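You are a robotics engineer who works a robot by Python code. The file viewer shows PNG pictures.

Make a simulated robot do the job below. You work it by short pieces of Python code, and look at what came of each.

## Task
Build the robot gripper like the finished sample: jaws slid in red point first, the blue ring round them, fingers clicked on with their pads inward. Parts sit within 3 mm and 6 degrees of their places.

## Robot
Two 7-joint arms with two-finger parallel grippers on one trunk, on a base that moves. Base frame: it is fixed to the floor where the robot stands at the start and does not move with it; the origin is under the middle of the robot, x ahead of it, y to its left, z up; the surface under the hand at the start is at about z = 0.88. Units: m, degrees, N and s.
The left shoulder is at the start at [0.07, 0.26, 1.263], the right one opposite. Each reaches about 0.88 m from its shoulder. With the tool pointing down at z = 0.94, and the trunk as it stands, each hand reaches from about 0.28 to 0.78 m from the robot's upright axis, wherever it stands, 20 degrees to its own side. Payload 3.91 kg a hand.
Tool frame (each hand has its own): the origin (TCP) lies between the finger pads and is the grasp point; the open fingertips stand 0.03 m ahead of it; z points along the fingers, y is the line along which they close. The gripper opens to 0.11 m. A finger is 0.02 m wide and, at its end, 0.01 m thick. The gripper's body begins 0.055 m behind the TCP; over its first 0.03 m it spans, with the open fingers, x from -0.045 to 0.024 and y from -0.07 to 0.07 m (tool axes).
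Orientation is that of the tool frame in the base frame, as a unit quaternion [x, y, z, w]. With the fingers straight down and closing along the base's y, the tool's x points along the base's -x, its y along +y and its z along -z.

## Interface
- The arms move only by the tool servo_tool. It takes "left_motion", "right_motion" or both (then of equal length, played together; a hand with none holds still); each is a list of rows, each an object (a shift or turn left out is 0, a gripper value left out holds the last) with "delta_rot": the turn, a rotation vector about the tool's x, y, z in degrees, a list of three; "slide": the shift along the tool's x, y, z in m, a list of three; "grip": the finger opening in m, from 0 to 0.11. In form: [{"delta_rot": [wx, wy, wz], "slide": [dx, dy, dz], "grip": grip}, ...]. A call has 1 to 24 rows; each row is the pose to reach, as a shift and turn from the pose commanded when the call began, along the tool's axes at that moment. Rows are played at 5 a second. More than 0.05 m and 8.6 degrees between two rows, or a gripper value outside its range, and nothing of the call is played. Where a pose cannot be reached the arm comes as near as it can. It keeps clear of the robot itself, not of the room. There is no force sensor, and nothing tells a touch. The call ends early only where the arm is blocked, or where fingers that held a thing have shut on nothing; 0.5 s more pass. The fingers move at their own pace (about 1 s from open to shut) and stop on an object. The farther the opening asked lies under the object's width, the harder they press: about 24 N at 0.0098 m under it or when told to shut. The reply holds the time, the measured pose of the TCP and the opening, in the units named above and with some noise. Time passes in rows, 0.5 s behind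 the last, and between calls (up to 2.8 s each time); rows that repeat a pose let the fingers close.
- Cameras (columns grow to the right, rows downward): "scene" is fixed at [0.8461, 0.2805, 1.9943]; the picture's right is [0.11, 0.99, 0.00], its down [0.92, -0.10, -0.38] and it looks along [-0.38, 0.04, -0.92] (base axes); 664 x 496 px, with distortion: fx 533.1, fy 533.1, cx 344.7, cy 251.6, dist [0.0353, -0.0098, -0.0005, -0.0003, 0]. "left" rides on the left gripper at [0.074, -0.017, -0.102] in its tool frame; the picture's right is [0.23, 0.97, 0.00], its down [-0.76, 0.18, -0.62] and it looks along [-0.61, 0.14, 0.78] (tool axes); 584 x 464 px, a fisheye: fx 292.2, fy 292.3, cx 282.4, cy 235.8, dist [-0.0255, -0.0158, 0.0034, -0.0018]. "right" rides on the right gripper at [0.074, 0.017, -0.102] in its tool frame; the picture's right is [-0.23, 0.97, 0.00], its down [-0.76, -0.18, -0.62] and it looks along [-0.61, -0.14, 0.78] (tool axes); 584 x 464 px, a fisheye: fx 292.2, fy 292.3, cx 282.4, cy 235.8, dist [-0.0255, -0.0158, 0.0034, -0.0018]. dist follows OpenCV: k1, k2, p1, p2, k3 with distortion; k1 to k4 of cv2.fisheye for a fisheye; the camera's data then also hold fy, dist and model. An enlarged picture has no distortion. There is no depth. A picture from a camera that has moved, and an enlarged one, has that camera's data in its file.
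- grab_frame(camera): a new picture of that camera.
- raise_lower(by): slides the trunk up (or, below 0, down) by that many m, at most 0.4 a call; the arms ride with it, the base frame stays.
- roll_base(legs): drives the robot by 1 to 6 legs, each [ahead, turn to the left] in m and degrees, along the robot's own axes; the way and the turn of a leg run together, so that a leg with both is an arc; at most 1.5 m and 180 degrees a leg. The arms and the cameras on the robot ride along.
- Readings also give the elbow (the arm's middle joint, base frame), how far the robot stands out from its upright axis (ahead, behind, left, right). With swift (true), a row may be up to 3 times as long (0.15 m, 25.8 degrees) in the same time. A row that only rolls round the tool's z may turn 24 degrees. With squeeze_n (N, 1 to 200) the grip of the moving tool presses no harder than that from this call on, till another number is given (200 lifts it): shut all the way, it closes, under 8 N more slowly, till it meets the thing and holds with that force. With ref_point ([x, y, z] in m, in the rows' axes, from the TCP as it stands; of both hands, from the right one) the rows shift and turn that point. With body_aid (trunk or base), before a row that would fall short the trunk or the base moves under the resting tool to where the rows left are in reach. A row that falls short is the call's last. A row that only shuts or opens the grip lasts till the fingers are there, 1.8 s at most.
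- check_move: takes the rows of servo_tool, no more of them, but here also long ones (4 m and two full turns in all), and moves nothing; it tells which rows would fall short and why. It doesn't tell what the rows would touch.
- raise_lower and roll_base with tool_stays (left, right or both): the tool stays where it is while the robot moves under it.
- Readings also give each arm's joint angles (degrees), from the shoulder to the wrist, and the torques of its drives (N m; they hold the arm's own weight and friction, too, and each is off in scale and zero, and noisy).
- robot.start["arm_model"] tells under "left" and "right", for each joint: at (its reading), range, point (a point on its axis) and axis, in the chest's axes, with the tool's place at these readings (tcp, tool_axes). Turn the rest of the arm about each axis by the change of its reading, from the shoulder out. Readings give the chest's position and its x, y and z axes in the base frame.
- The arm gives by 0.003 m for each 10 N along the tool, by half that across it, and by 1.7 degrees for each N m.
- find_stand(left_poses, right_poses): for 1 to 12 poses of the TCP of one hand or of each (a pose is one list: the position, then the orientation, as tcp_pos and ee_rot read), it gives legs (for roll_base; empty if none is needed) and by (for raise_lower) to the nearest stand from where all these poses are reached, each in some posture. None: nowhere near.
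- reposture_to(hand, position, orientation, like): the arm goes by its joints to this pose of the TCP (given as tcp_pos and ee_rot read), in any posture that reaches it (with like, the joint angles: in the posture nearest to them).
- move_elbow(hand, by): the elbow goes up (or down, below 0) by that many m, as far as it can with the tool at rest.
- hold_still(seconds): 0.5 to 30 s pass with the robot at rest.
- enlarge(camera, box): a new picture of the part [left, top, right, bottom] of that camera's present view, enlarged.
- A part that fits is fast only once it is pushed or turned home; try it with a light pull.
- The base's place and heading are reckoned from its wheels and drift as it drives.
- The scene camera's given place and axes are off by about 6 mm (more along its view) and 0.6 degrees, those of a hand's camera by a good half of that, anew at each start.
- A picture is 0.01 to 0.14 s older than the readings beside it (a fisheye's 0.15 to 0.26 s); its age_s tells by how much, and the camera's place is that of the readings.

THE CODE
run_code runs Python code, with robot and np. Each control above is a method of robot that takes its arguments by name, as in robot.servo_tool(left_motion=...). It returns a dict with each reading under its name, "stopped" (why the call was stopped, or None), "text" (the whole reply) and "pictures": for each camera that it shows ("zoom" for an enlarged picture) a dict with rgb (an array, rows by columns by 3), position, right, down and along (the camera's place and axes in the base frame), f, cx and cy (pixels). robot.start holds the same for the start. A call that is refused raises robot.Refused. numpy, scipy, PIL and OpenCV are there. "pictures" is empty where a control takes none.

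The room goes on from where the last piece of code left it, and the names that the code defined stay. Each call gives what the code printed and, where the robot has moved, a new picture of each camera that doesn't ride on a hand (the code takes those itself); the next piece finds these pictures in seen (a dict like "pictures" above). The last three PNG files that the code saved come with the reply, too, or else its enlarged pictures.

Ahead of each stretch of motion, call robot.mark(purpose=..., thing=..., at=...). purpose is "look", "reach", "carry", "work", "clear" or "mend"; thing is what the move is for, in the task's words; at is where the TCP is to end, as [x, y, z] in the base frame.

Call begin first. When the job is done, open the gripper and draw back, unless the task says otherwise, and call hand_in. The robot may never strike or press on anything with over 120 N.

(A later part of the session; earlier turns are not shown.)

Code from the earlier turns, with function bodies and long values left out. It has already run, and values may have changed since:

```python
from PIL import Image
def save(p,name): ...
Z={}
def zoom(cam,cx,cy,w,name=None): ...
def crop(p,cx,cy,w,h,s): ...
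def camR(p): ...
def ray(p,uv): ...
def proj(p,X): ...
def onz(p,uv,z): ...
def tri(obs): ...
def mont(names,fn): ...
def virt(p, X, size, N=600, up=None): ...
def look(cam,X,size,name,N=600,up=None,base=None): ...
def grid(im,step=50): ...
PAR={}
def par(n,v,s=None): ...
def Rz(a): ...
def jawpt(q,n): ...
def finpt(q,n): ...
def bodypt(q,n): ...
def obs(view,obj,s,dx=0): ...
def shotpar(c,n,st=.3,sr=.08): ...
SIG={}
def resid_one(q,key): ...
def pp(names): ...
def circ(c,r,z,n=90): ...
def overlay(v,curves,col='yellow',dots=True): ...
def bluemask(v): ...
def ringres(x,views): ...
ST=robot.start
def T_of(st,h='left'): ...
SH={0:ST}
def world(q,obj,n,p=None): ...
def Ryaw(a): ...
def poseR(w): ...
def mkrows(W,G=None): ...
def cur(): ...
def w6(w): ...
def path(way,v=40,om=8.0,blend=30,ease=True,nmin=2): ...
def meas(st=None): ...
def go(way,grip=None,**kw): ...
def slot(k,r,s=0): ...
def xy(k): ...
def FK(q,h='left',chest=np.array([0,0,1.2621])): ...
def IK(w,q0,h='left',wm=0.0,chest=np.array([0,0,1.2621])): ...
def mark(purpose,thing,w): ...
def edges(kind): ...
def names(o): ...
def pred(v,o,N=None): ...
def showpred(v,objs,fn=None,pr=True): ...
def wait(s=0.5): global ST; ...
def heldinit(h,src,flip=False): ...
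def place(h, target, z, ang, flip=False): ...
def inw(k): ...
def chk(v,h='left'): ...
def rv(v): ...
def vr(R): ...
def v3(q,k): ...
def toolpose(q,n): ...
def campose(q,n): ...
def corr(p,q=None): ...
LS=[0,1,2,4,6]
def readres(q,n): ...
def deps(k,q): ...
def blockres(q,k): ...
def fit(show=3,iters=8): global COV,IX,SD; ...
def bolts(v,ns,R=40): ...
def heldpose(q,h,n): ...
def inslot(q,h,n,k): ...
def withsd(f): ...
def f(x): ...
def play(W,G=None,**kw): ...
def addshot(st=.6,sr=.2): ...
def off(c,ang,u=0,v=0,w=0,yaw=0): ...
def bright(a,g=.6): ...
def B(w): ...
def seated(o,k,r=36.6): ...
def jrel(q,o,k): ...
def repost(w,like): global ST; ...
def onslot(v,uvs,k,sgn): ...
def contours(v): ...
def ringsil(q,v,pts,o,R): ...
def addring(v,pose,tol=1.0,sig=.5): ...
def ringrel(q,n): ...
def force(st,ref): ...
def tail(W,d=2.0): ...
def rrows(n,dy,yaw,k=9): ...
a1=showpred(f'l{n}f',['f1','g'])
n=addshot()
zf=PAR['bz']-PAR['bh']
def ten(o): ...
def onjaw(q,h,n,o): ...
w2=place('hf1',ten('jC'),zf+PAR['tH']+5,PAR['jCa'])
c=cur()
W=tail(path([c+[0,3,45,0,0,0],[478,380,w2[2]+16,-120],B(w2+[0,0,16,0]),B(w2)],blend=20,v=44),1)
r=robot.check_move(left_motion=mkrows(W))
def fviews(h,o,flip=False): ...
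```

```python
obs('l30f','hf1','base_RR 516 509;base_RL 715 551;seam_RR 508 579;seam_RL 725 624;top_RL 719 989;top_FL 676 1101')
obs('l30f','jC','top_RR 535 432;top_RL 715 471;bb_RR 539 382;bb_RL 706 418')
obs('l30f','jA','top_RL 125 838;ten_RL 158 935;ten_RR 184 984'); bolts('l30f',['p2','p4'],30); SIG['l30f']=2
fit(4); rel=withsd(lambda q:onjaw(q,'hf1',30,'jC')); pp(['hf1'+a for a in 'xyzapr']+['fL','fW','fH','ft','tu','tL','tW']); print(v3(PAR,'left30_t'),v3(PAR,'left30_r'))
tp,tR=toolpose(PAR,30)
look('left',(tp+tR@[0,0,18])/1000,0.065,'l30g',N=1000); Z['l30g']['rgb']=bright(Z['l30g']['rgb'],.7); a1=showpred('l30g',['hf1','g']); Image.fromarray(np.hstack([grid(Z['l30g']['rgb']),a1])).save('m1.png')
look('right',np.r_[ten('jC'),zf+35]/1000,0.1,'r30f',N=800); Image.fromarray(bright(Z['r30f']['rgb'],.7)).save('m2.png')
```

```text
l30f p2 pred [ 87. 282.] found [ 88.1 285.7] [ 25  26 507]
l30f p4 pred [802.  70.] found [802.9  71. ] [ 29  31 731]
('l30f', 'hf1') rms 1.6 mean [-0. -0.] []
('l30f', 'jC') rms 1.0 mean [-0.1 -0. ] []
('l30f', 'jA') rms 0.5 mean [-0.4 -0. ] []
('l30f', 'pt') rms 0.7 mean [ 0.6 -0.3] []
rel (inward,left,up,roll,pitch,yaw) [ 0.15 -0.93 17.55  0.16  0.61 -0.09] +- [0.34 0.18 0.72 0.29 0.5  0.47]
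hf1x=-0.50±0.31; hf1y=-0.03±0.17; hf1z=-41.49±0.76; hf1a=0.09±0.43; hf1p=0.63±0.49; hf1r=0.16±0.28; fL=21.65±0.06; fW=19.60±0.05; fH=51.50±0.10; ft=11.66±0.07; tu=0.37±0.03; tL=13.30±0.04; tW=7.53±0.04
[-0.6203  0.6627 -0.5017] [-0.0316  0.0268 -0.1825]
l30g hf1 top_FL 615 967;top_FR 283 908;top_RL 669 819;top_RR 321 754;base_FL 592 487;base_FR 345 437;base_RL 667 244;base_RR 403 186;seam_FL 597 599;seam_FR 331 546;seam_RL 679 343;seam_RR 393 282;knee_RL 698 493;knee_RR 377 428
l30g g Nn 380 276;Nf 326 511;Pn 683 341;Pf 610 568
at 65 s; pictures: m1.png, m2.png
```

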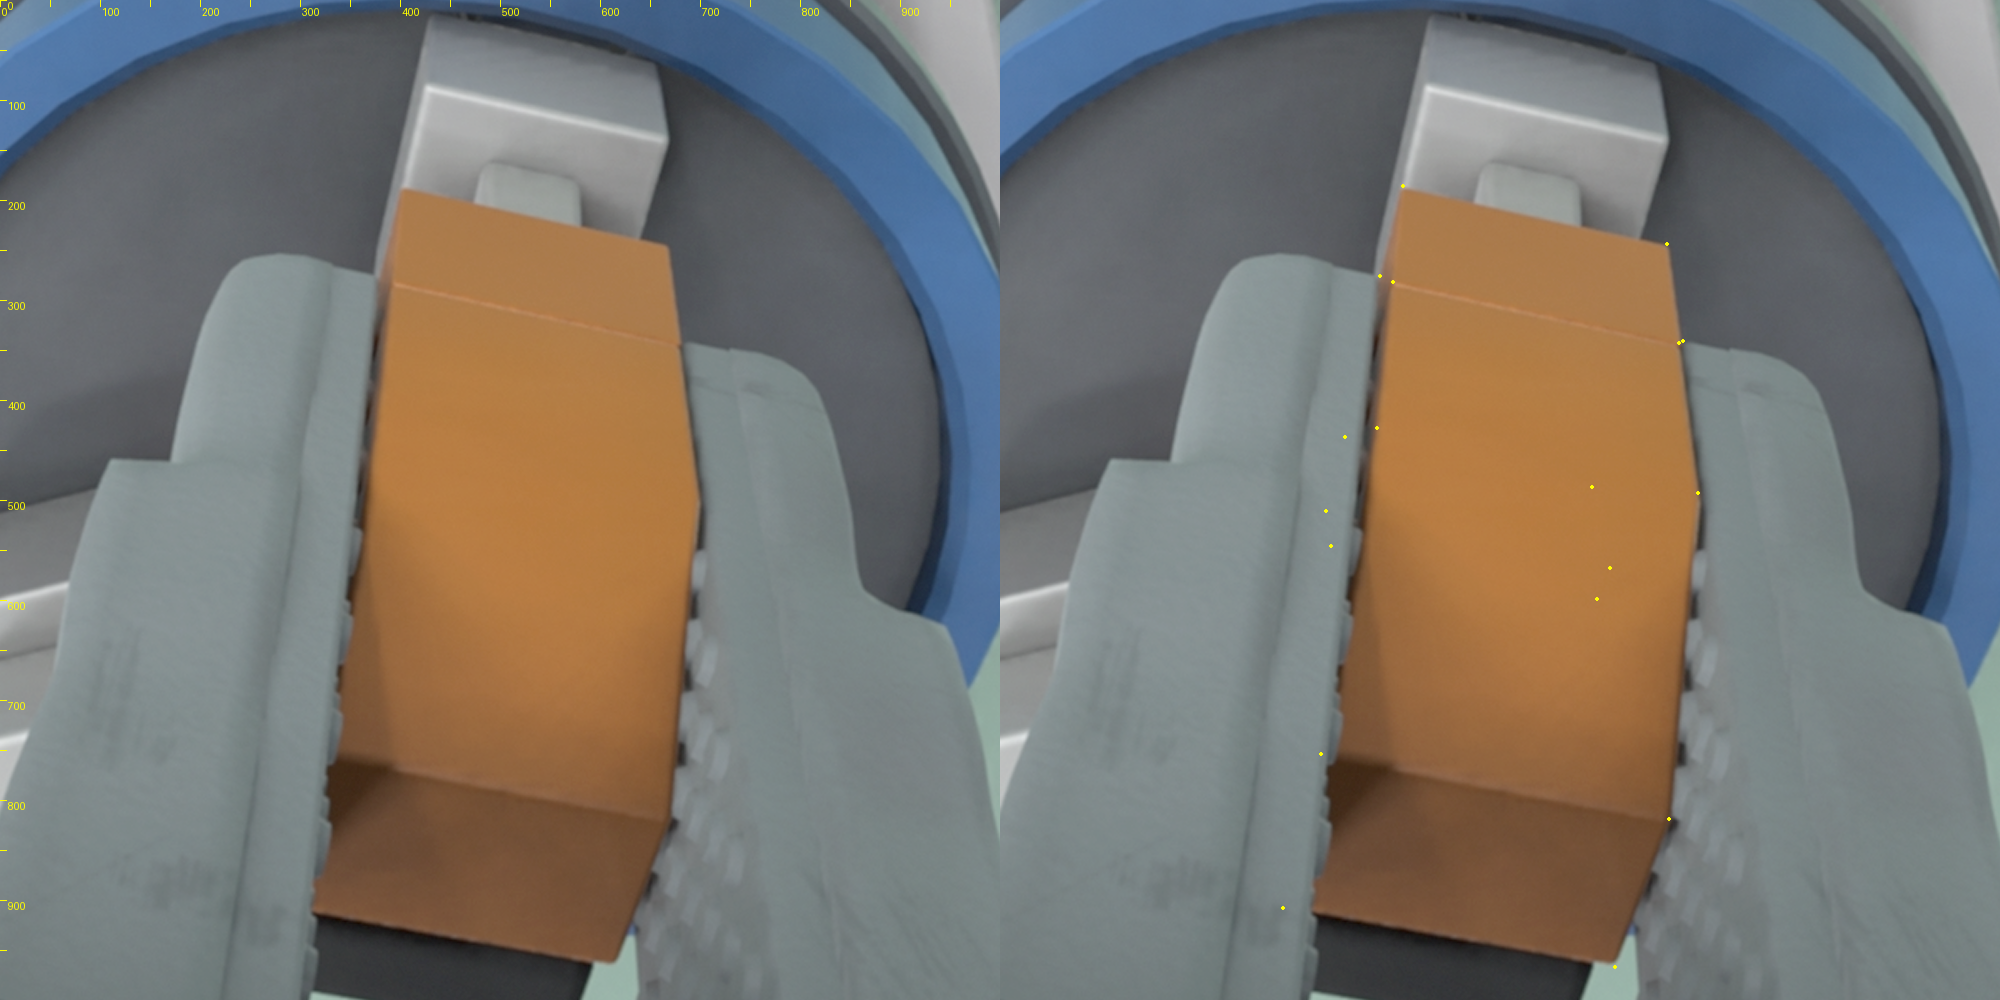

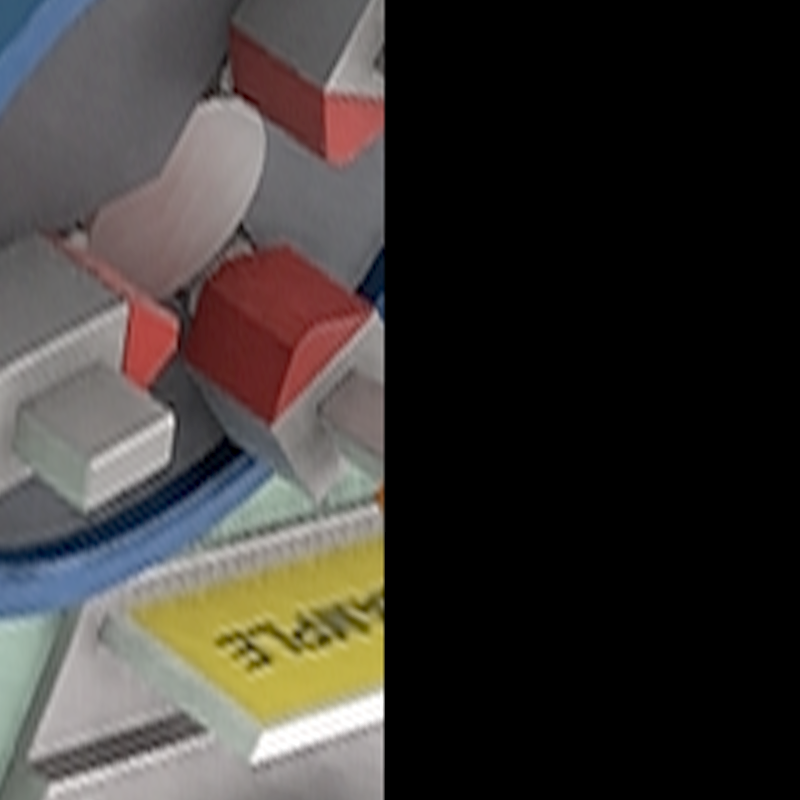

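```python
c=cur(); c30=c.copy(); Cd=PAR['jCa']
W=[off(c,Cd,-.1,.7,-1.5)]+[off(c,Cd,-.1,.75,w) for w in (-3.5,-6,-9,-12.5,-15.5,-17.6)]
mark('work','finger',W[-1]); play(W); print('force',force(ST,SH[30]))
def close_view(h,o,st=1.5):
    n=addshot(st,.3); tp,tR=toolpose(PAR,n); v=f'l{n}g'
    look('left',(tp+tR@[3,0,25])/1000,0.075,v,N=1000); Z[v]['rgb']=bright(Z[v]['rgb'],.7); a1=showpred(v,[h,o]); Image.fromarray(np.hstack([grid(Z[v]['rgb']),a1])).save('m1.png'); print(onjaw(PAR,h,n,o).round(2))
close_view('hf1','jC')
look('right',np.r_[ten('jC'),zf+25]/1000,0.07,'r31f',N=800); Image.fromarray(bright(Z['r31f']['rgb'],.7)).save('m2.png')
```

```text
shot 31 rows 7 t 67.3 stopped: None | meas [ 474.4   524.   1022.   -109.79   -0.07    0.09] err [ 0.8   0.52  0.86  0.12 -0.07  0.09] w 0.0197 
  q [119.7, 62.2, -131.0, 95.5, -74.7, 12.0, 10.2] tau [20.34, -12.9, 7.84, -1.03, 0.24, 0.63, 0.04] chest [0.0005, 0.0001, 1.2618]
force [-0.1 -1.8 -3.6]
l31g hf1 top_FR 280 951;top_RL 630 870;top_RR 315 811;base_FL 560 569;base_FR 338 523;base_RL 627 351;base_RR 391 299;seam_FL 565 669;seam_FR 324 622;seam_RL 638 440;seam_RR 381 384;knee_RL 655 575;knee_RR 366 515
l31g jC top_FL 559 567;top_FR 339 521;top_RL 630 338;top_RR 395 285;bb_FL 554 478;bb_FR 350 434;bb_RL 619 261;bb_RR 403 212;ten_FL 505 593;ten_FR 413 574;ten_RL 547 451;ten_RR 451 431;fb_FL 516 482;fb_FR 353 448;fb_RL 618 203;fb_RR 401 153;ft_FL 517 513;ft_FR 350 478;ft_RL 622 228;ft_RR 399 177;nose_L 448 632;nose_R 406 623;noseb_L 451 539;noseb_R 412 531;nb_RL 572 217;nb_RR 450 189;fc_L 544 491;fc_R 336 447
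[-0.11 -0.1   0.88  0.1   0.6   0.16]
at 67 s; pictures: scene, m1.png, m2.png
```

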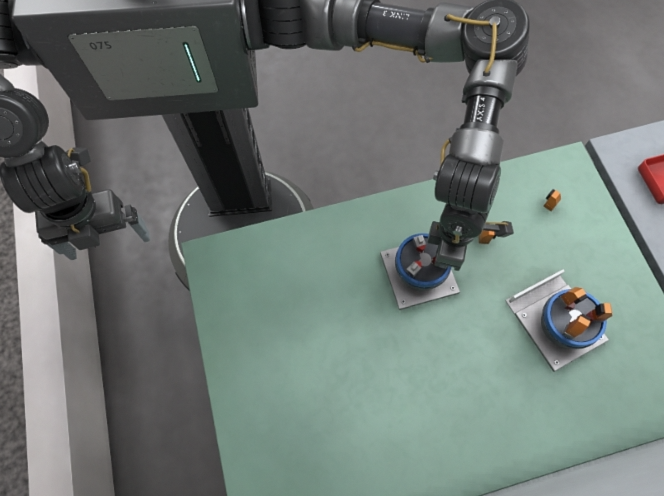

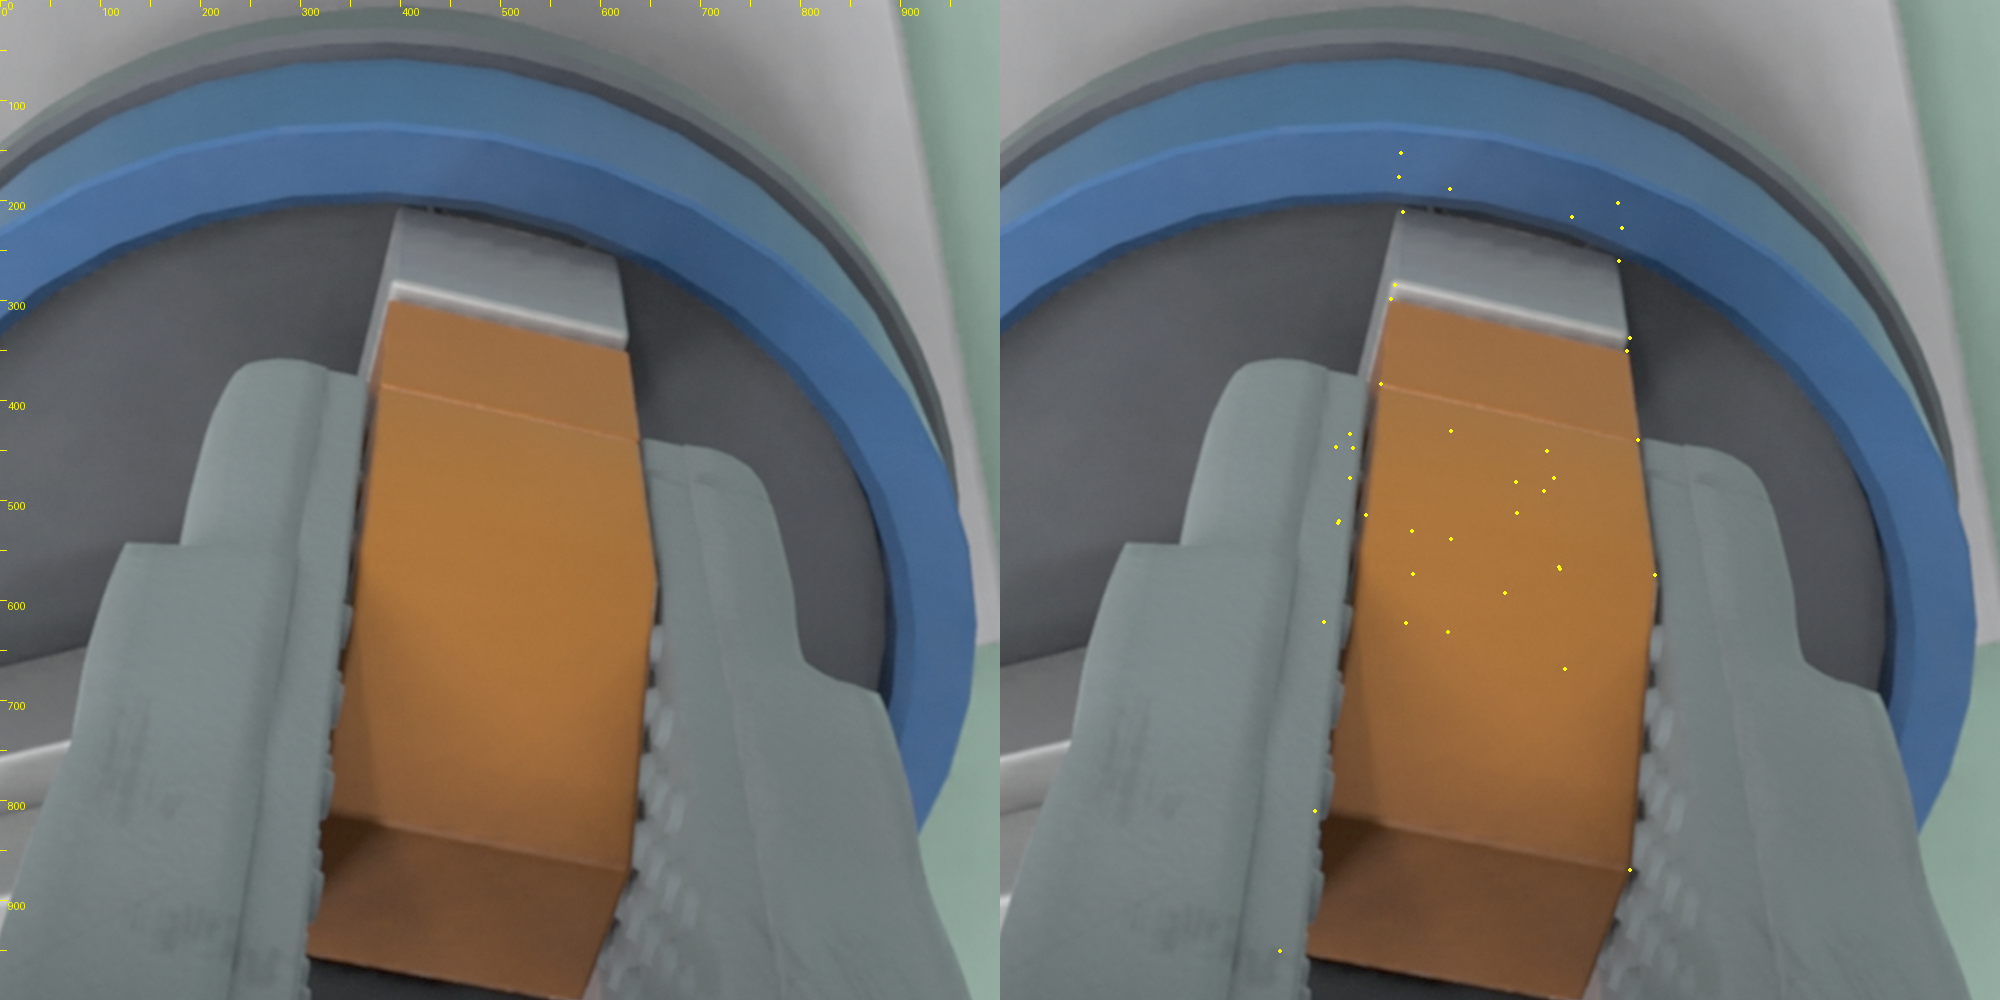

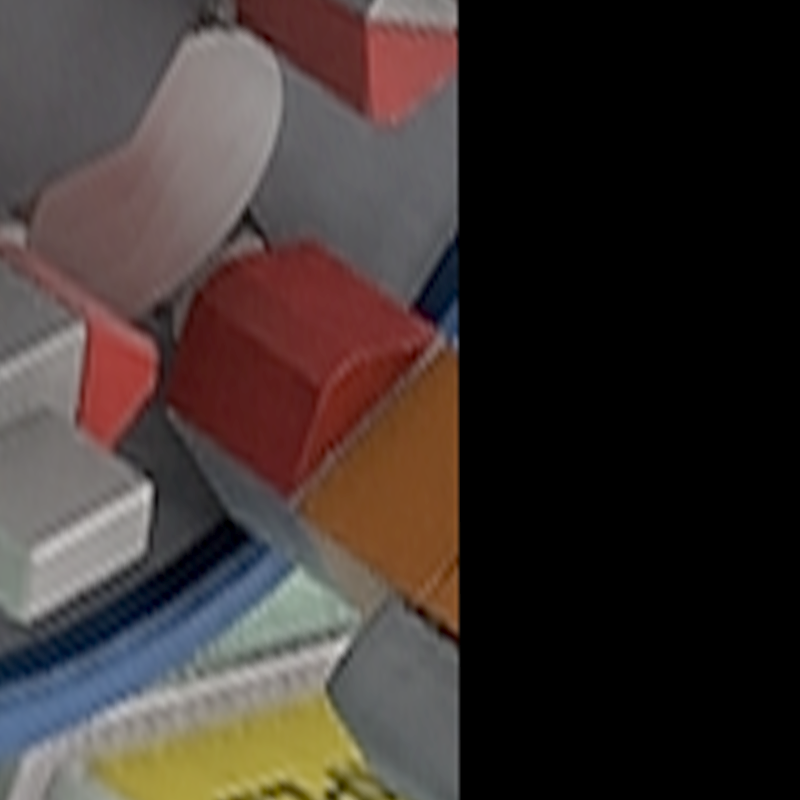

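```python
W=[off(c30,Cd,-.3,.75,w) for w in (-20.5,-23.5,-25.6)]
mark('work','finger',W[-1]); play(W); print('force',force(ST,SH[30]))
close_view('hf1','jC',10)
look('right',np.r_[ten('jC'),zf+25]/1000,0.07,'r32f',N=800); Image.fromarray(bright(np.hstack([Z['r31f']['rgb'],Z['r32f']['rgb']]),.7)).save('m2.png')
```

```text
shot 32 rows 3 t 68.1 stopped: None | meas [ 473.5   523.6  1020.3  -109.79    0.04   -0.25] err [-0.17 -0.06  7.16  0.12  0.04 -0.25] w 0.0197 
  q [119.2, 62.2, -130.9, 95.1, -74.3, 11.7, 9.9] tau [11.08, -11.15, 3.64, 0.39, 0.6, 0.96, 0.13] chest [-0.0013, -0.0023, 1.2626]
force [  0.2  -3.7 -23.4]
l32g hf1 top_FR 297 949;top_RL 648 867;top_RR 332 808;base_FL 577 566;base_FR 354 520;base_RL 644 347;base_RR 407 295;seam_FL 582 667;seam_FR 341 619;seam_RL 655 436;seam_RR 398 381;knee_RL 672 571;knee_RR 383 512
l32g jC top_FL 577 570;top_FR 354 525;top_RL 648 339;top_RR 411 287;bb_FL 571 480;bb_FR 365 437;bb_RL 636 261;bb_RR 418 212;ten_FL 523 596;ten_FR 430 578;ten_RL 565 453;ten_RR 468 433;fb_FL 532 484;fb_FR 368 450;fb_RL 635 203;fb_RR 416 153;ft_FL 533 515;ft_FR 364 481;ft_RL 639 228;ft_RR 413 177;nose_L 464 636;nose_R 422 627;noseb_L 467 543;noseb_R 428 534;nb_RL 588 216;nb_RR 465 189;fc_L 560 493;fc_R 350 450
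[ 0.   -0.05 -0.33  0.28  0.77  0.18]
at 68 s; pictures: scene, m1.png, m2.png
```

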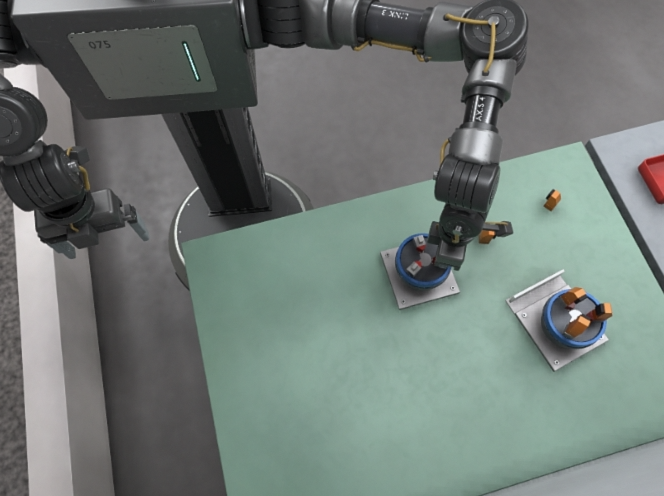

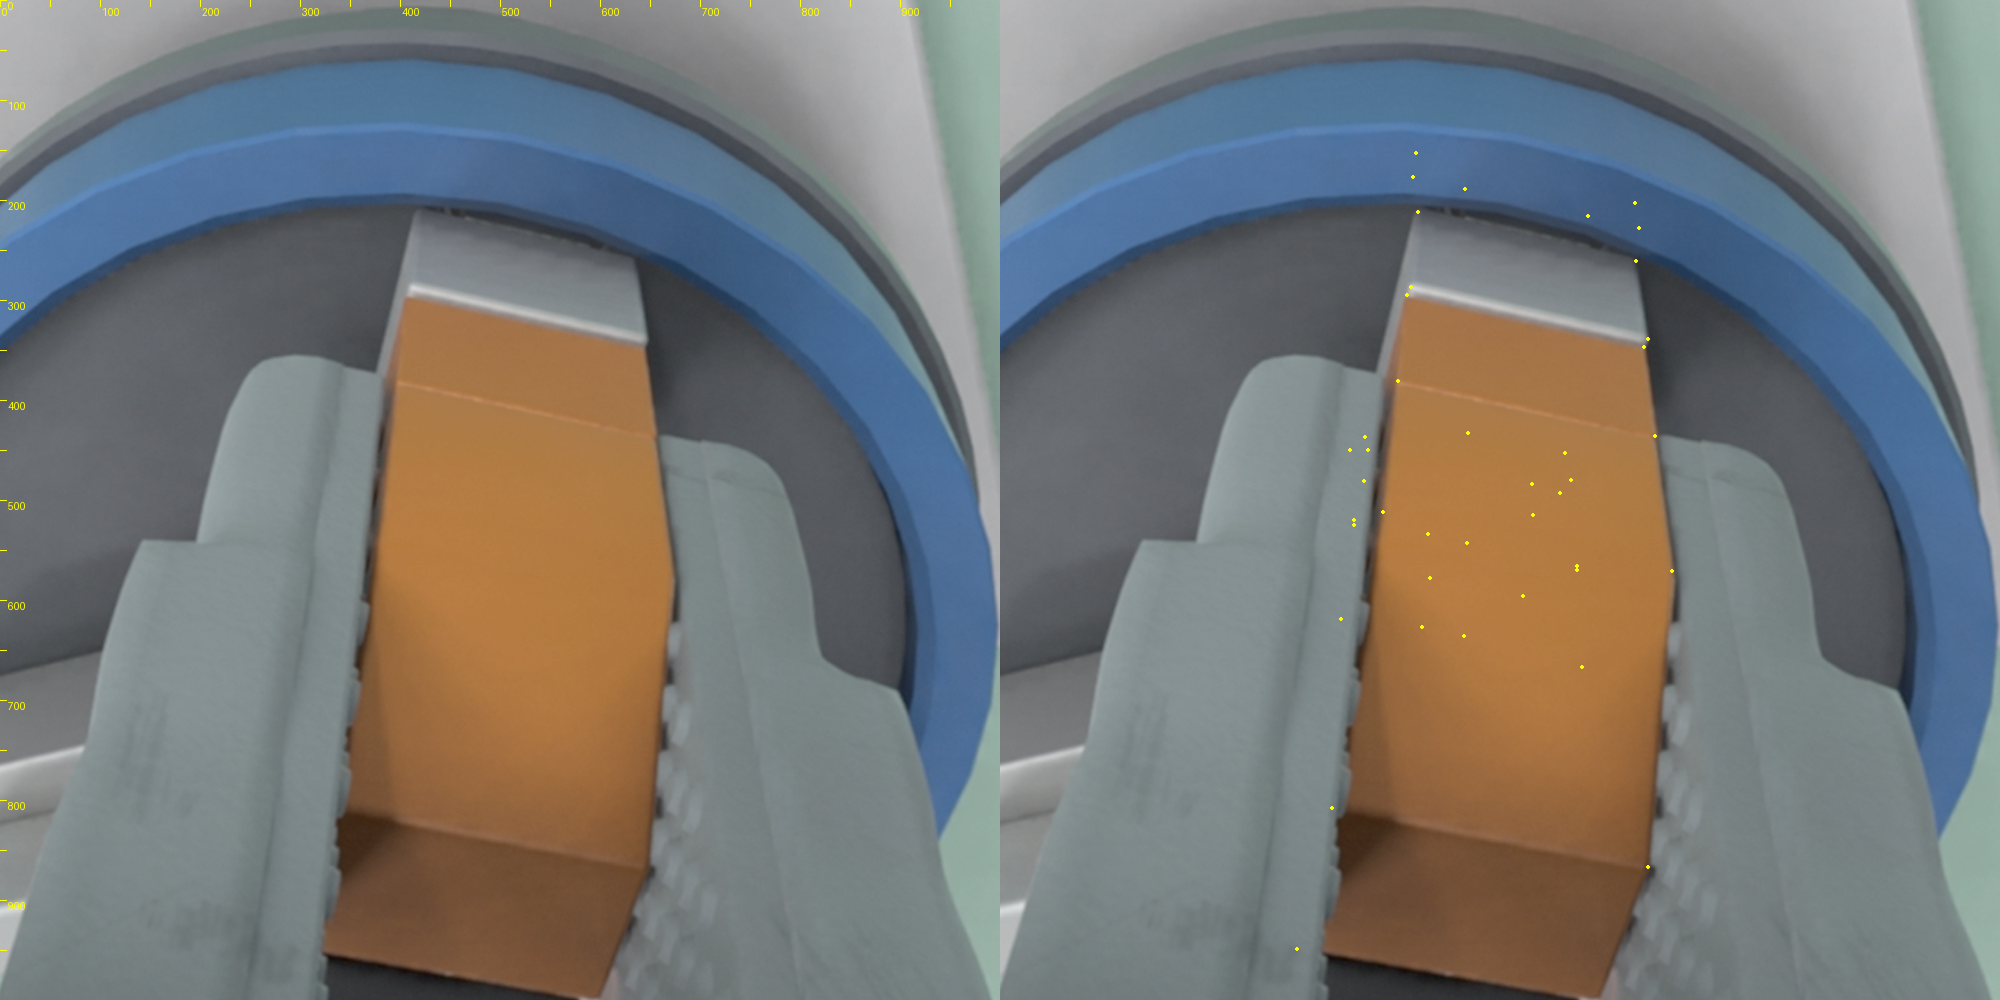

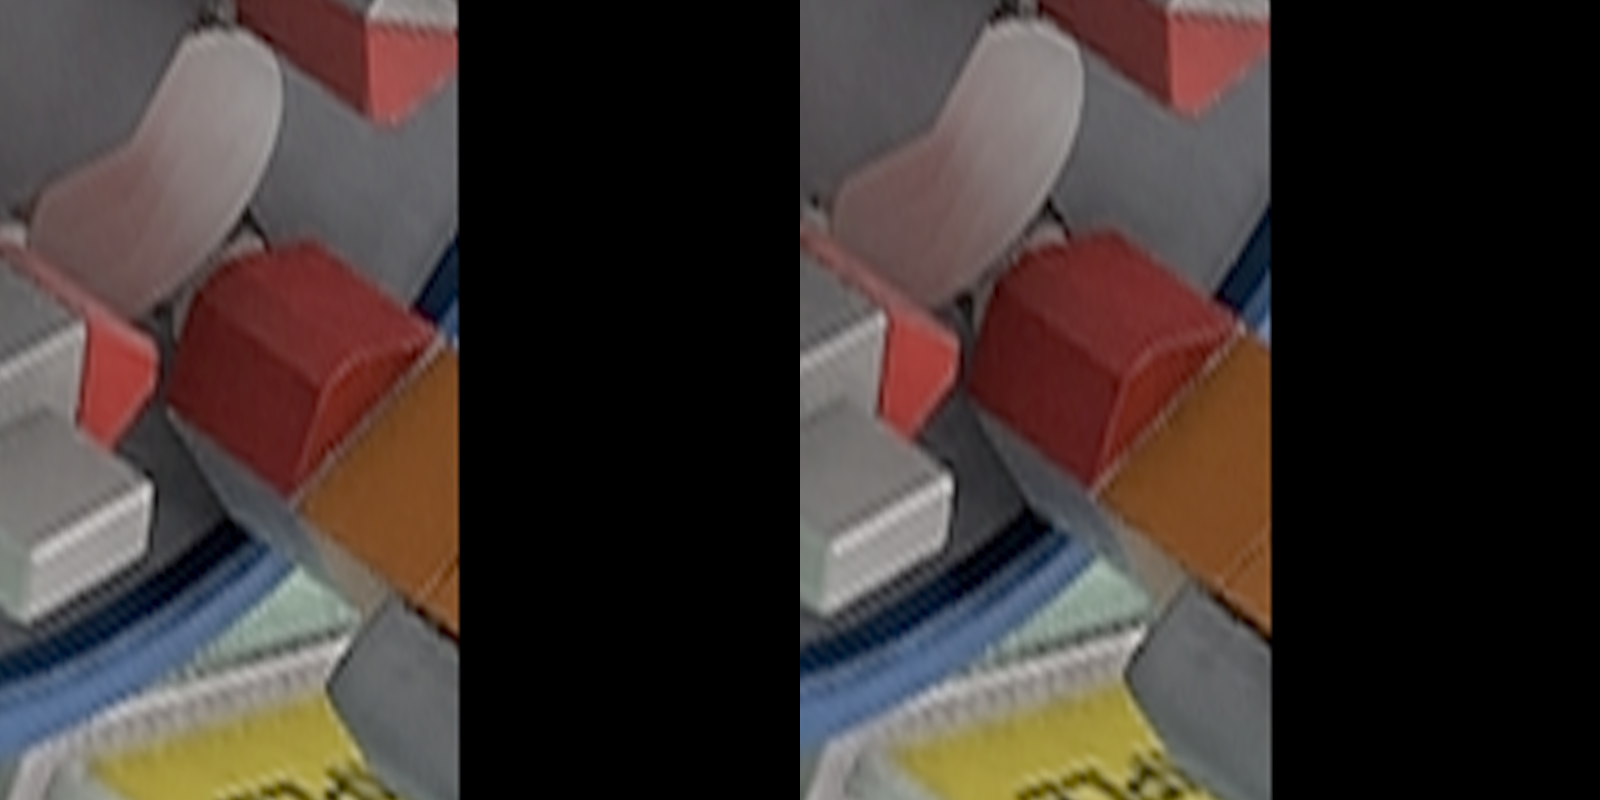

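```python
W=[off(c30,Cd,-.3,.75,w) for w in (-21,-17.5,-15.7)]
mark('work','finger',W[-1]); play(W); print('force',force(ST,SH[30]))
close_view('hf1','jC',10)
look('right',np.r_[ten('jC'),zf+25]/1000,0.07,'r33f',N=800); Image.fromarray(bright(np.hstack([Z['r32f']['rgb'],Z['r33f']['rgb']]),.7)).save('m2.png')
```

```text
shot 33 rows 3 t 68.9 stopped: None | meas [ 473.8   523.7  1020.3  -109.7     0.12    0.23] err [ 0.13  0.04 -2.74  0.21  0.12  0.23] w 0.0197 
  q [119.5, 62.3, -130.7, 95.6, -74.9, 11.8, 10.2] tau [23.51, -12.65, 9.6, -1.34, 0.07, 0.52, 0.1] chest [0.0004, 0.0007, 1.2615]
force [-0.4 -1.1  3.9]
l33g hf1 top_FR 297 948;top_RL 648 867;top_RR 332 808;base_FL 577 565;base_FR 355 520;base_RL 644 347;base_RR 407 295;seam_FL 582 666;seam_FR 341 618;seam_RL 656 436;seam_RR 398 381;knee_RL 673 571;knee_RR 383 511
l33g jC top_FL 570 573;top_FR 348 527;top_RL 641 342;top_RR 404 289;bb_FL 565 483;bb_FR 360 439;bb_RL 630 264;bb_RR 412 215;ten_FL 514 599;ten_FR 422 580;ten_RL 556 457;ten_RR 460 436;fb_FL 528 487;fb_FR 364 452;fb_RL 630 205;fb_RR 411 155;ft_FL 528 518;ft_FR 360 482;ft_RL 634 231;ft_RR 408 179;nose_L 458 638;nose_R 416 630;noseb_L 462 545;noseb_R 422 536;nb_RL 583 219;nb_RR 460 191;fc_L 555 496;fc_R 346 451
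[-0.41  0.45 -0.35 -0.02  0.69  0.21]
at 69 s; pictures: scene, m1.png, m2.png
```

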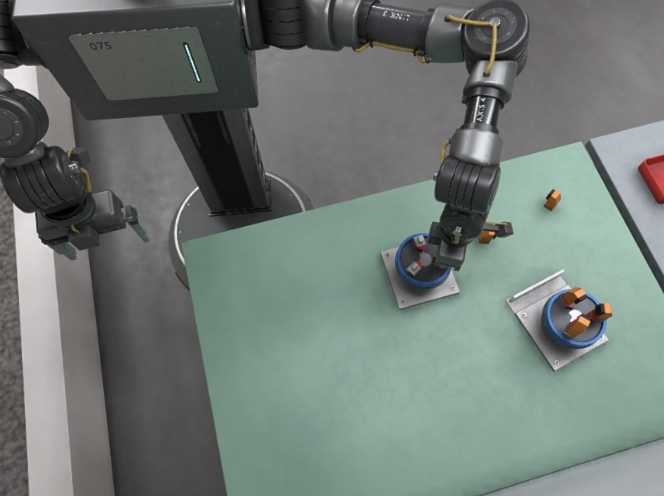

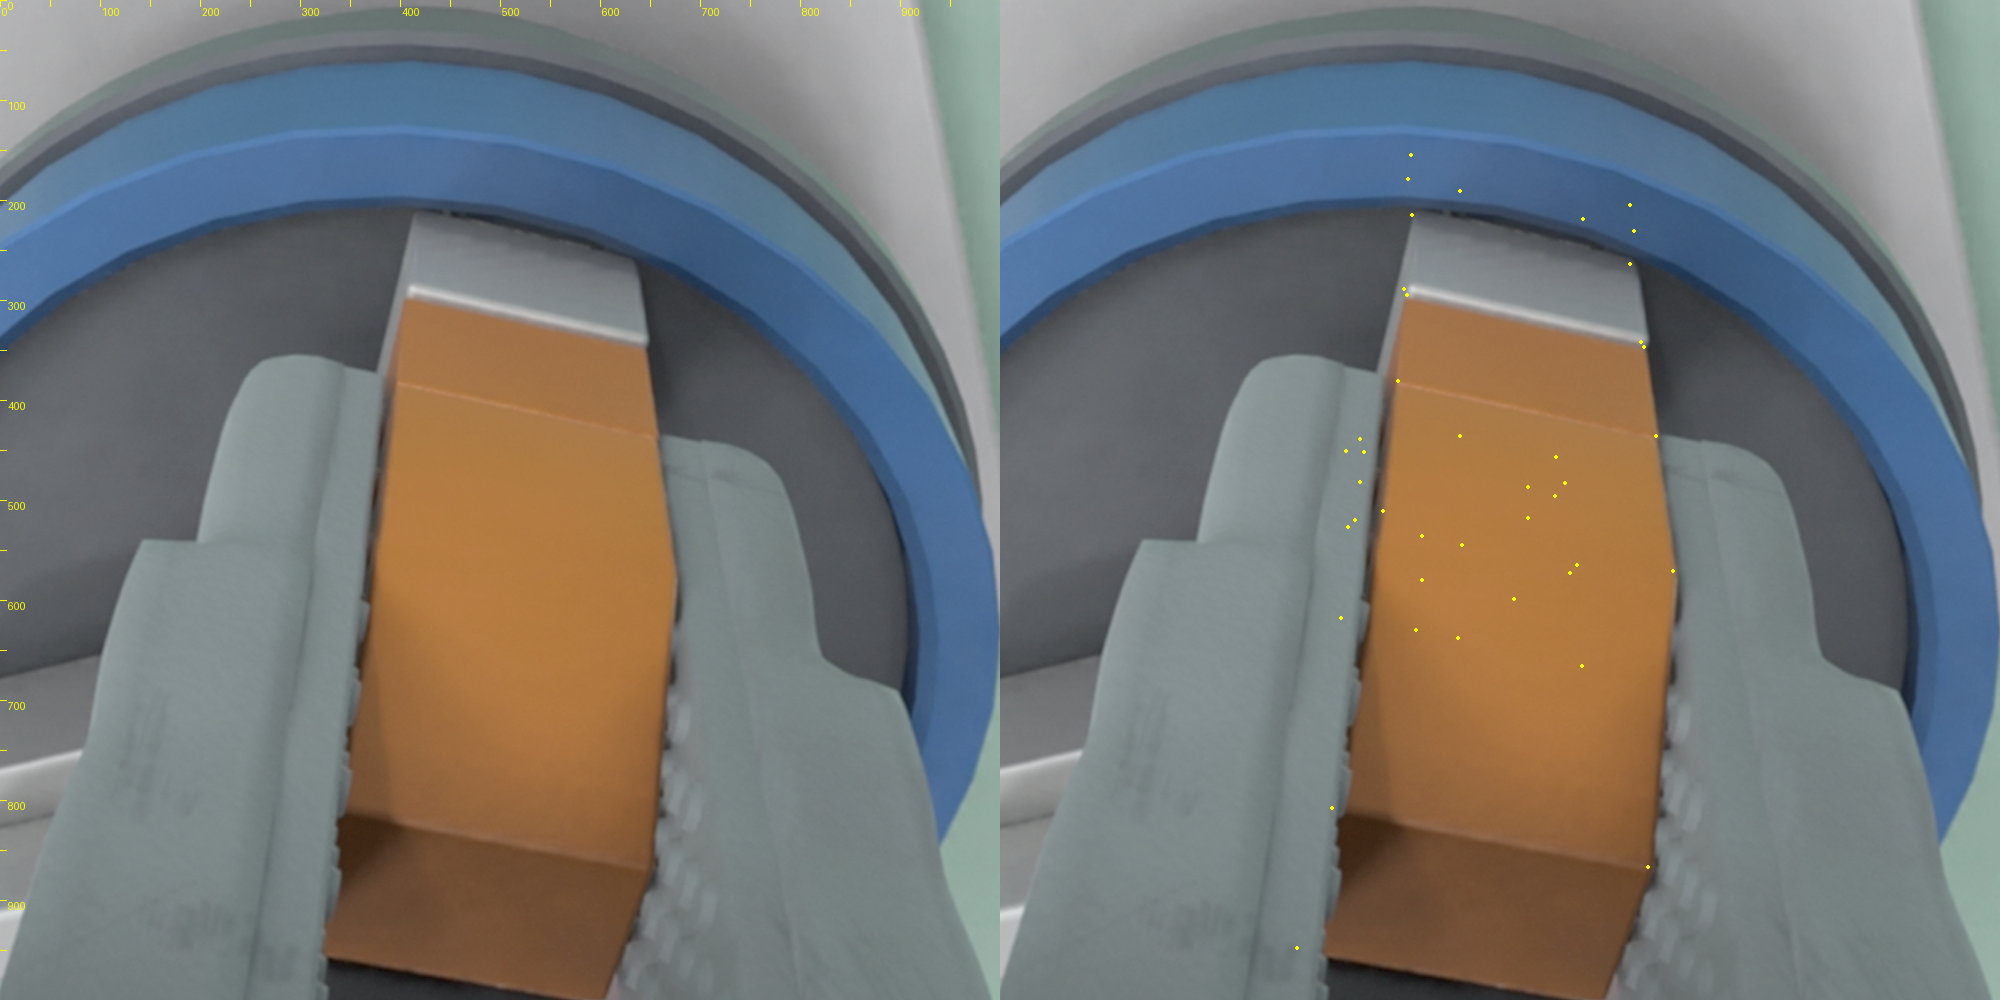

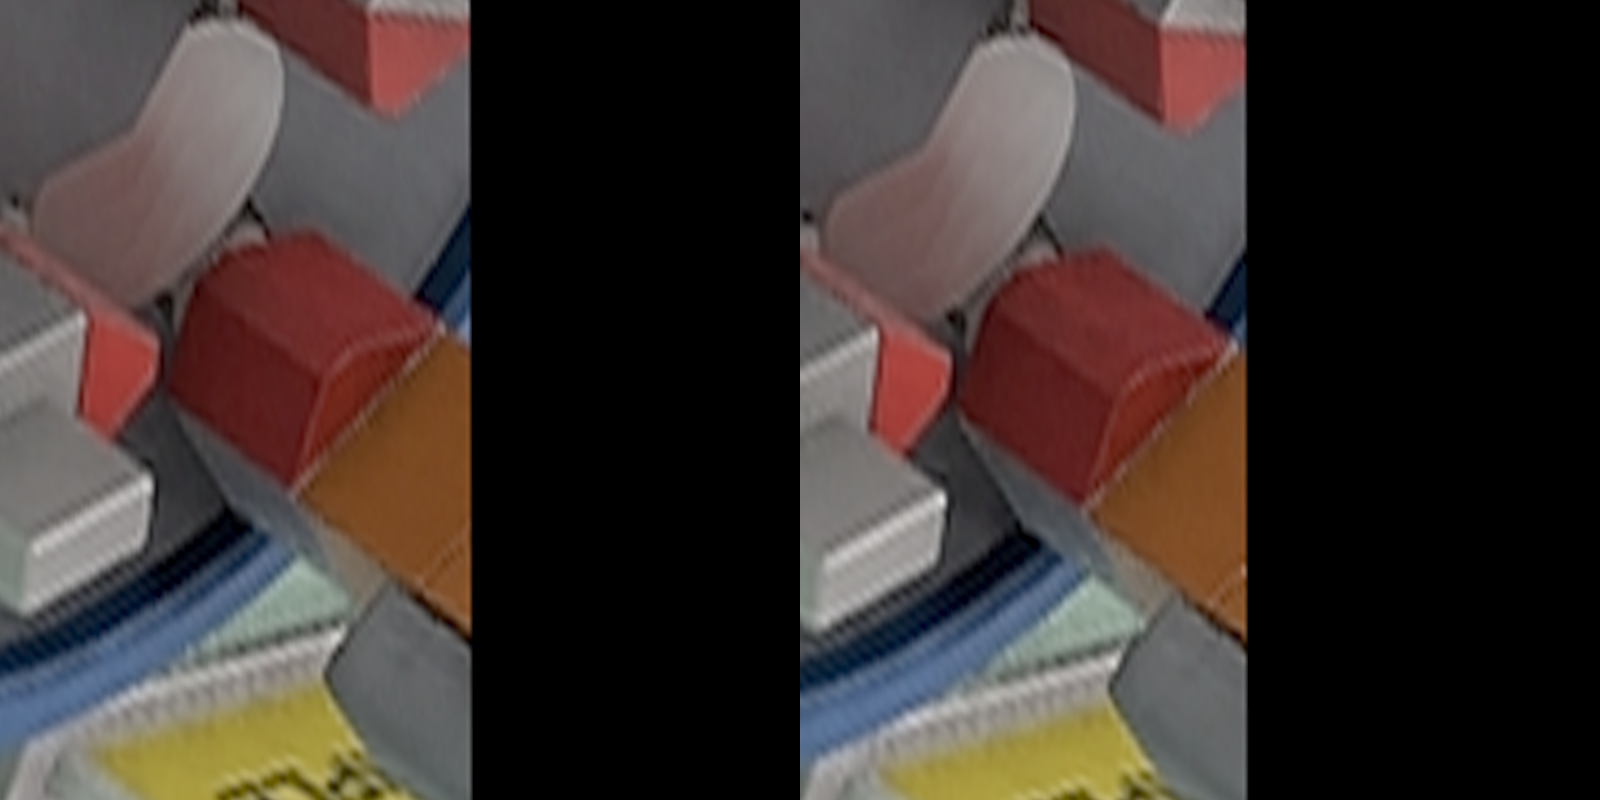

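```python
for n_ in (31,32,33):
    LS.remove(n_)
a=PAR['f2a']-180; c=off(c30,Cd,-.3,.75,-18); zgf=PAR['zt']+42
mark('clear','finger',c); play([c,c],[None,46])
W=tail(path([off(c,Cd,-8,0,62),B([*xy('f2'),1060,a]),B([*xy('f2'),zgf,a])],blend=18,v=42))
r=robot.check_move(left_motion=mkrows(W+[[*xy('f2'),1055,a-10],[*ten('jA'),1055,-170],[*ten('jA'),1012,-170]])); print(np.round(W)[:,:4],r['text'])
if 'every row' in r['text']:
    mark('reach','finger',W[-1]); play(W)
    n=addshot(); look('left',np.r_[xy('f2'),908]/1000,0.08,f'l{n}f',N=900); a1=showpred(f'l{n}f',['f2','g'])
    Image.fromarray(bright(np.hstack([grid(Z[f'l{n}f']['rgb']),a1]),.8)).save('m1.png')
    look('scene',np.r_[slot('C',0),zf+40]/1000,0.14,f's{n}b',N=1100); showpred(f's{n}b',['jA','jB','jC'],'m2.png',pr=False)
```

```text
shot 34 rows 2 t 69.8 stopped: None | meas [ 474.2   523.3  1019.4  -109.7     0.12    0.23] err [ 0.53 -0.36 -1.34  0.21  0.12  0.23] w 0.046 
  q [119.3, 62.3, -130.6, 95.5, -74.8, 11.8, 10.2] tau [20.89, -11.36, 8.13, -1.77, 0.01, 0.24, 0.05] chest [0.0003, 0.0003, 1.2618]
[[ 474.  525. 1036. -110.]
 [ 476.  529. 1065. -110.]
 [ 461.  554. 1078. -108.]
 [ 441.  584. 1073. -106.]
 [ 421.  615. 1067. -103.]
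 [ 400.  645. 1058. -101.]
 [ 397.  651. 1023. -101.]
 [ 397.  651.  986. -101.]
 [ 397.  651.  954. -101.]
 [ 397.  651.  932. -101.]
 [ 397.  651.  924. -101.]
 [ 397.  651.  922. -101.]] left hand would fall short: row 13 (row 13: joint 3, 5 at its end (1 is at the shoulder); short by 0.007 m and 0.0 degrees; another posture of the arm reaches the last pose; with body_aid the robot looks for a place from which the rows are in reach)
at 70 s; pictures: scene
```

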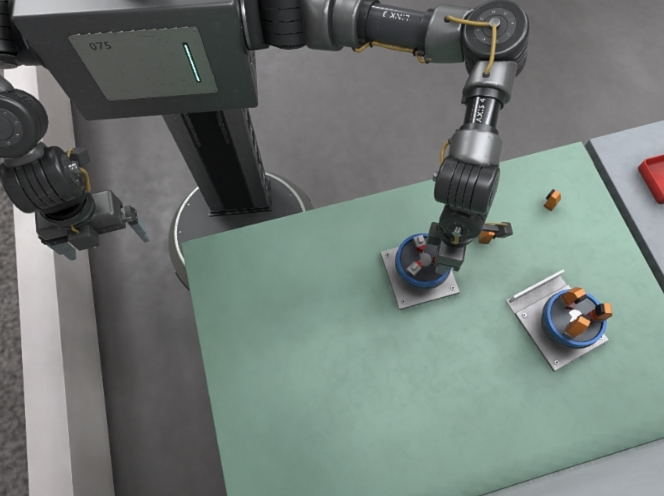

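```python
a3=PAR['f3a']; aA=PAR['jAa']-180; aB=PAR['jBa']-360; print(a,a3,aA,aB)
rest=[[*xy('f2'),zgf+45,a],[408,565,1052,-150],[*ten('jA'),1052,aA],[*ten('jA'),1012,aA],[*ten('jA'),1080,aA],[380,650,1040,-155],[*xy('f3'),zgf+75,a3],[*xy('f3'),zgf,a3],[*xy('f3'),zgf+45,a3],[430,620,1085,-200],[*ten('jB'),1090,aB],[*ten('jB'),1012,aB],[*ten('jB'),1110,aB]]
W=tail(path([off(c,Cd,-8,0,60),B([*xy('f2'),1020,a]),B([*xy('f2'),zgf,a])],blend=18,v=42))
print(len(W),robot.check_move(left_motion=mkrows(W+rest))['text'])
q=np.array(ST['left_joint angles'])
for w in W+rest:
    q,e=IK(np.array(w),q,wm=1); print(np.round(w)[:4],q.round(),'e %.1f'%e)
```

```text
-100.6556775715751 -137.45596030997947 -170.50220913649366 -230.38856830879615
11 left hand would fall short: row 17, 18 (row 17: joint 3, 5 at its end (1 is at the shoulder); short by 0.05 m and 4.0 degrees; another posture of the arm reaches the last pose; with body_aid the robot looks for a place from which the rows are in reach)
[ 474.  526. 1036. -110.] [ 121.   62. -131.   95.  -76.   13.    9.] e 0.0
[ 476.  530. 1066. -110.] [ 127.   61. -134.   94.  -78.   16.    8.] e 0.0
[ 460.  556. 1068. -108.] [ 130.   64. -136.   93.  -80.   16.    6.] e 0.0
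[ 440.  586. 1053. -106.] [ 130.   69. -137.   92.  -81.   13.    3.] e 0.0
[ 421.  615. 1038. -103.] [ 131.   73. -138.   90.  -81.   11.   -1.] e 0.0
[ 402.  644. 1022. -101.] [ 127.   77. -132.   86.  -84.    8.   -5.] e 0.0
[ 397.  651.  987. -101.] [ 112.   79. -120.   84.  -82.    5.   -7.] e 0.0
[ 397.  651.  954. -101.] [ 104.   79. -117.   83.  -77.    4.   -7.] e 0.0
[ 397.  651.  932. -101.] [ 100.   79. -117.   82.  -73.    4.   -7.] e 0.0
[ 397.  651.  924. -101.] [  91.   79. -108.   82.  -73.    3.   -8.] e 0.0
[ 397.  651.  922. -101.] [  91.   79. -108.   81.  -73.    3.   -8.] e 0.0
[ 397.  651.  967. -101.] [ 105.   79. -116.   83.  -79.    4.   -7.] e 0.0
[ 408  565 1052 -150] [ 134.   73. -137.  102.  -84.   11.  -35.] e 0.0
[ 426.  485. 1052. -171.] [ 128.   66. -131.  112.  -79.   11.  -39.] e 0.0
[ 426.  485. 1012. -171.] [ 119.   67. -128.  111.  -77.    7.  -39.] e 0.0
[ 426.  485. 1080. -171.] [ 130.   66. -128.  112.  -84.   14.  -39.] e 0.0
[ 380  650 1040 -155] [ 141.   78. -147.   88.  -84.   10.  -59.] e 5.9
[ 328.  822.  997. -137.] [ 106.   73. -131.   31.  -80.   25.  -88.] e 0.0
[ 328.  822.  922. -137.] [  87.   72. -122.   31.  -69.   29.  -83.] e 0.0
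[ 328.  822.  967. -137.] [  98.   73. -126.   32.  -76.   25.  -86.] e 0.0
[ 430  620 1085 -200] [ 139.   68. -144.   86.  -84.   17.  -99.] e 0.0
[ 484.  464. 1090. -230.] [ 128.   55. -131.  101.  -78.   18. -100.] e 0.0
[ 484.  464. 1012. -230.] [ 116.   57. -128.  101.  -72.   10.  -99.] e 0.0
[ 484.  464. 1110. -230.] [ 128.   56. -126.  100.  -83.   19. -101.] e 0.0
at 70 s; pictures: scene
```

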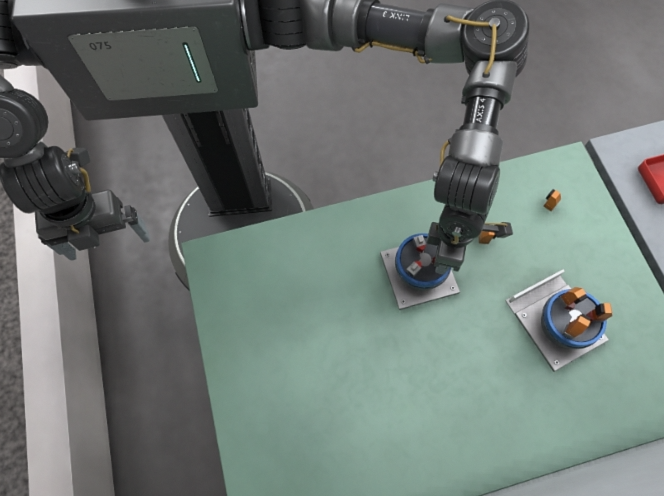

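```python
rest[5]=[405,640,990,-155]; rest[6]=[*xy('f3'),zgf+62,a3]
r=robot.check_move(left_motion=mkrows(W+rest)); print(r['text'])
mark('reach','finger',W[-1]); play(W)
n=addshot(); look('left',np.r_[xy('f2'),908]/1000,0.08,f'l{n}f',N=900); a1=showpred(f'l{n}f',['f2','g'])
Image.fromarray(bright(np.hstack([grid(Z[f'l{n}f']['rgb']),a1]),.8)).save('m1.png')
look('scene',np.r_[slot('C',0),zf+40]/1000,0.14,f's{n}b',N=1100); showpred(f's{n}b',['jA','jB','jC'],'m2.png',pr=False)
```

```text
every row is in reach
shot 35 rows 11 t 72.4 stopped: None | meas [ 397.    651.8   920.8  -100.87   -0.09   -0.07] err [ 0.45  0.66 -0.72 -0.22 -0.09 -0.07] w 0.046 
  q [105.9, 77.4, -128.5, 83.0, -67.5, 6.3, -5.2] tau [16.5, -8.75, 7.55, -0.58, 0.04, 0.04, 0.12] chest [0.0003, -0.0001, 1.2619]
l35f f2 top_FL 351 503;top_FR 609 552;top_RL 321 623;top_RR 567 667;base_FL 379 205;base_FR 567 245;base_RL 339 384;base_RR 514 419;seam_FL 373 272;seam_FR 577 315;seam_RL 329 461;seam_RR 519 498;knee_RL 315 576;knee_RR 525 615
l35f g Nn 227 233;Nf 197 405;Pn 710 337;Pf 650 495
at 72 s; pictures: scene, m1.png, m2.png
```

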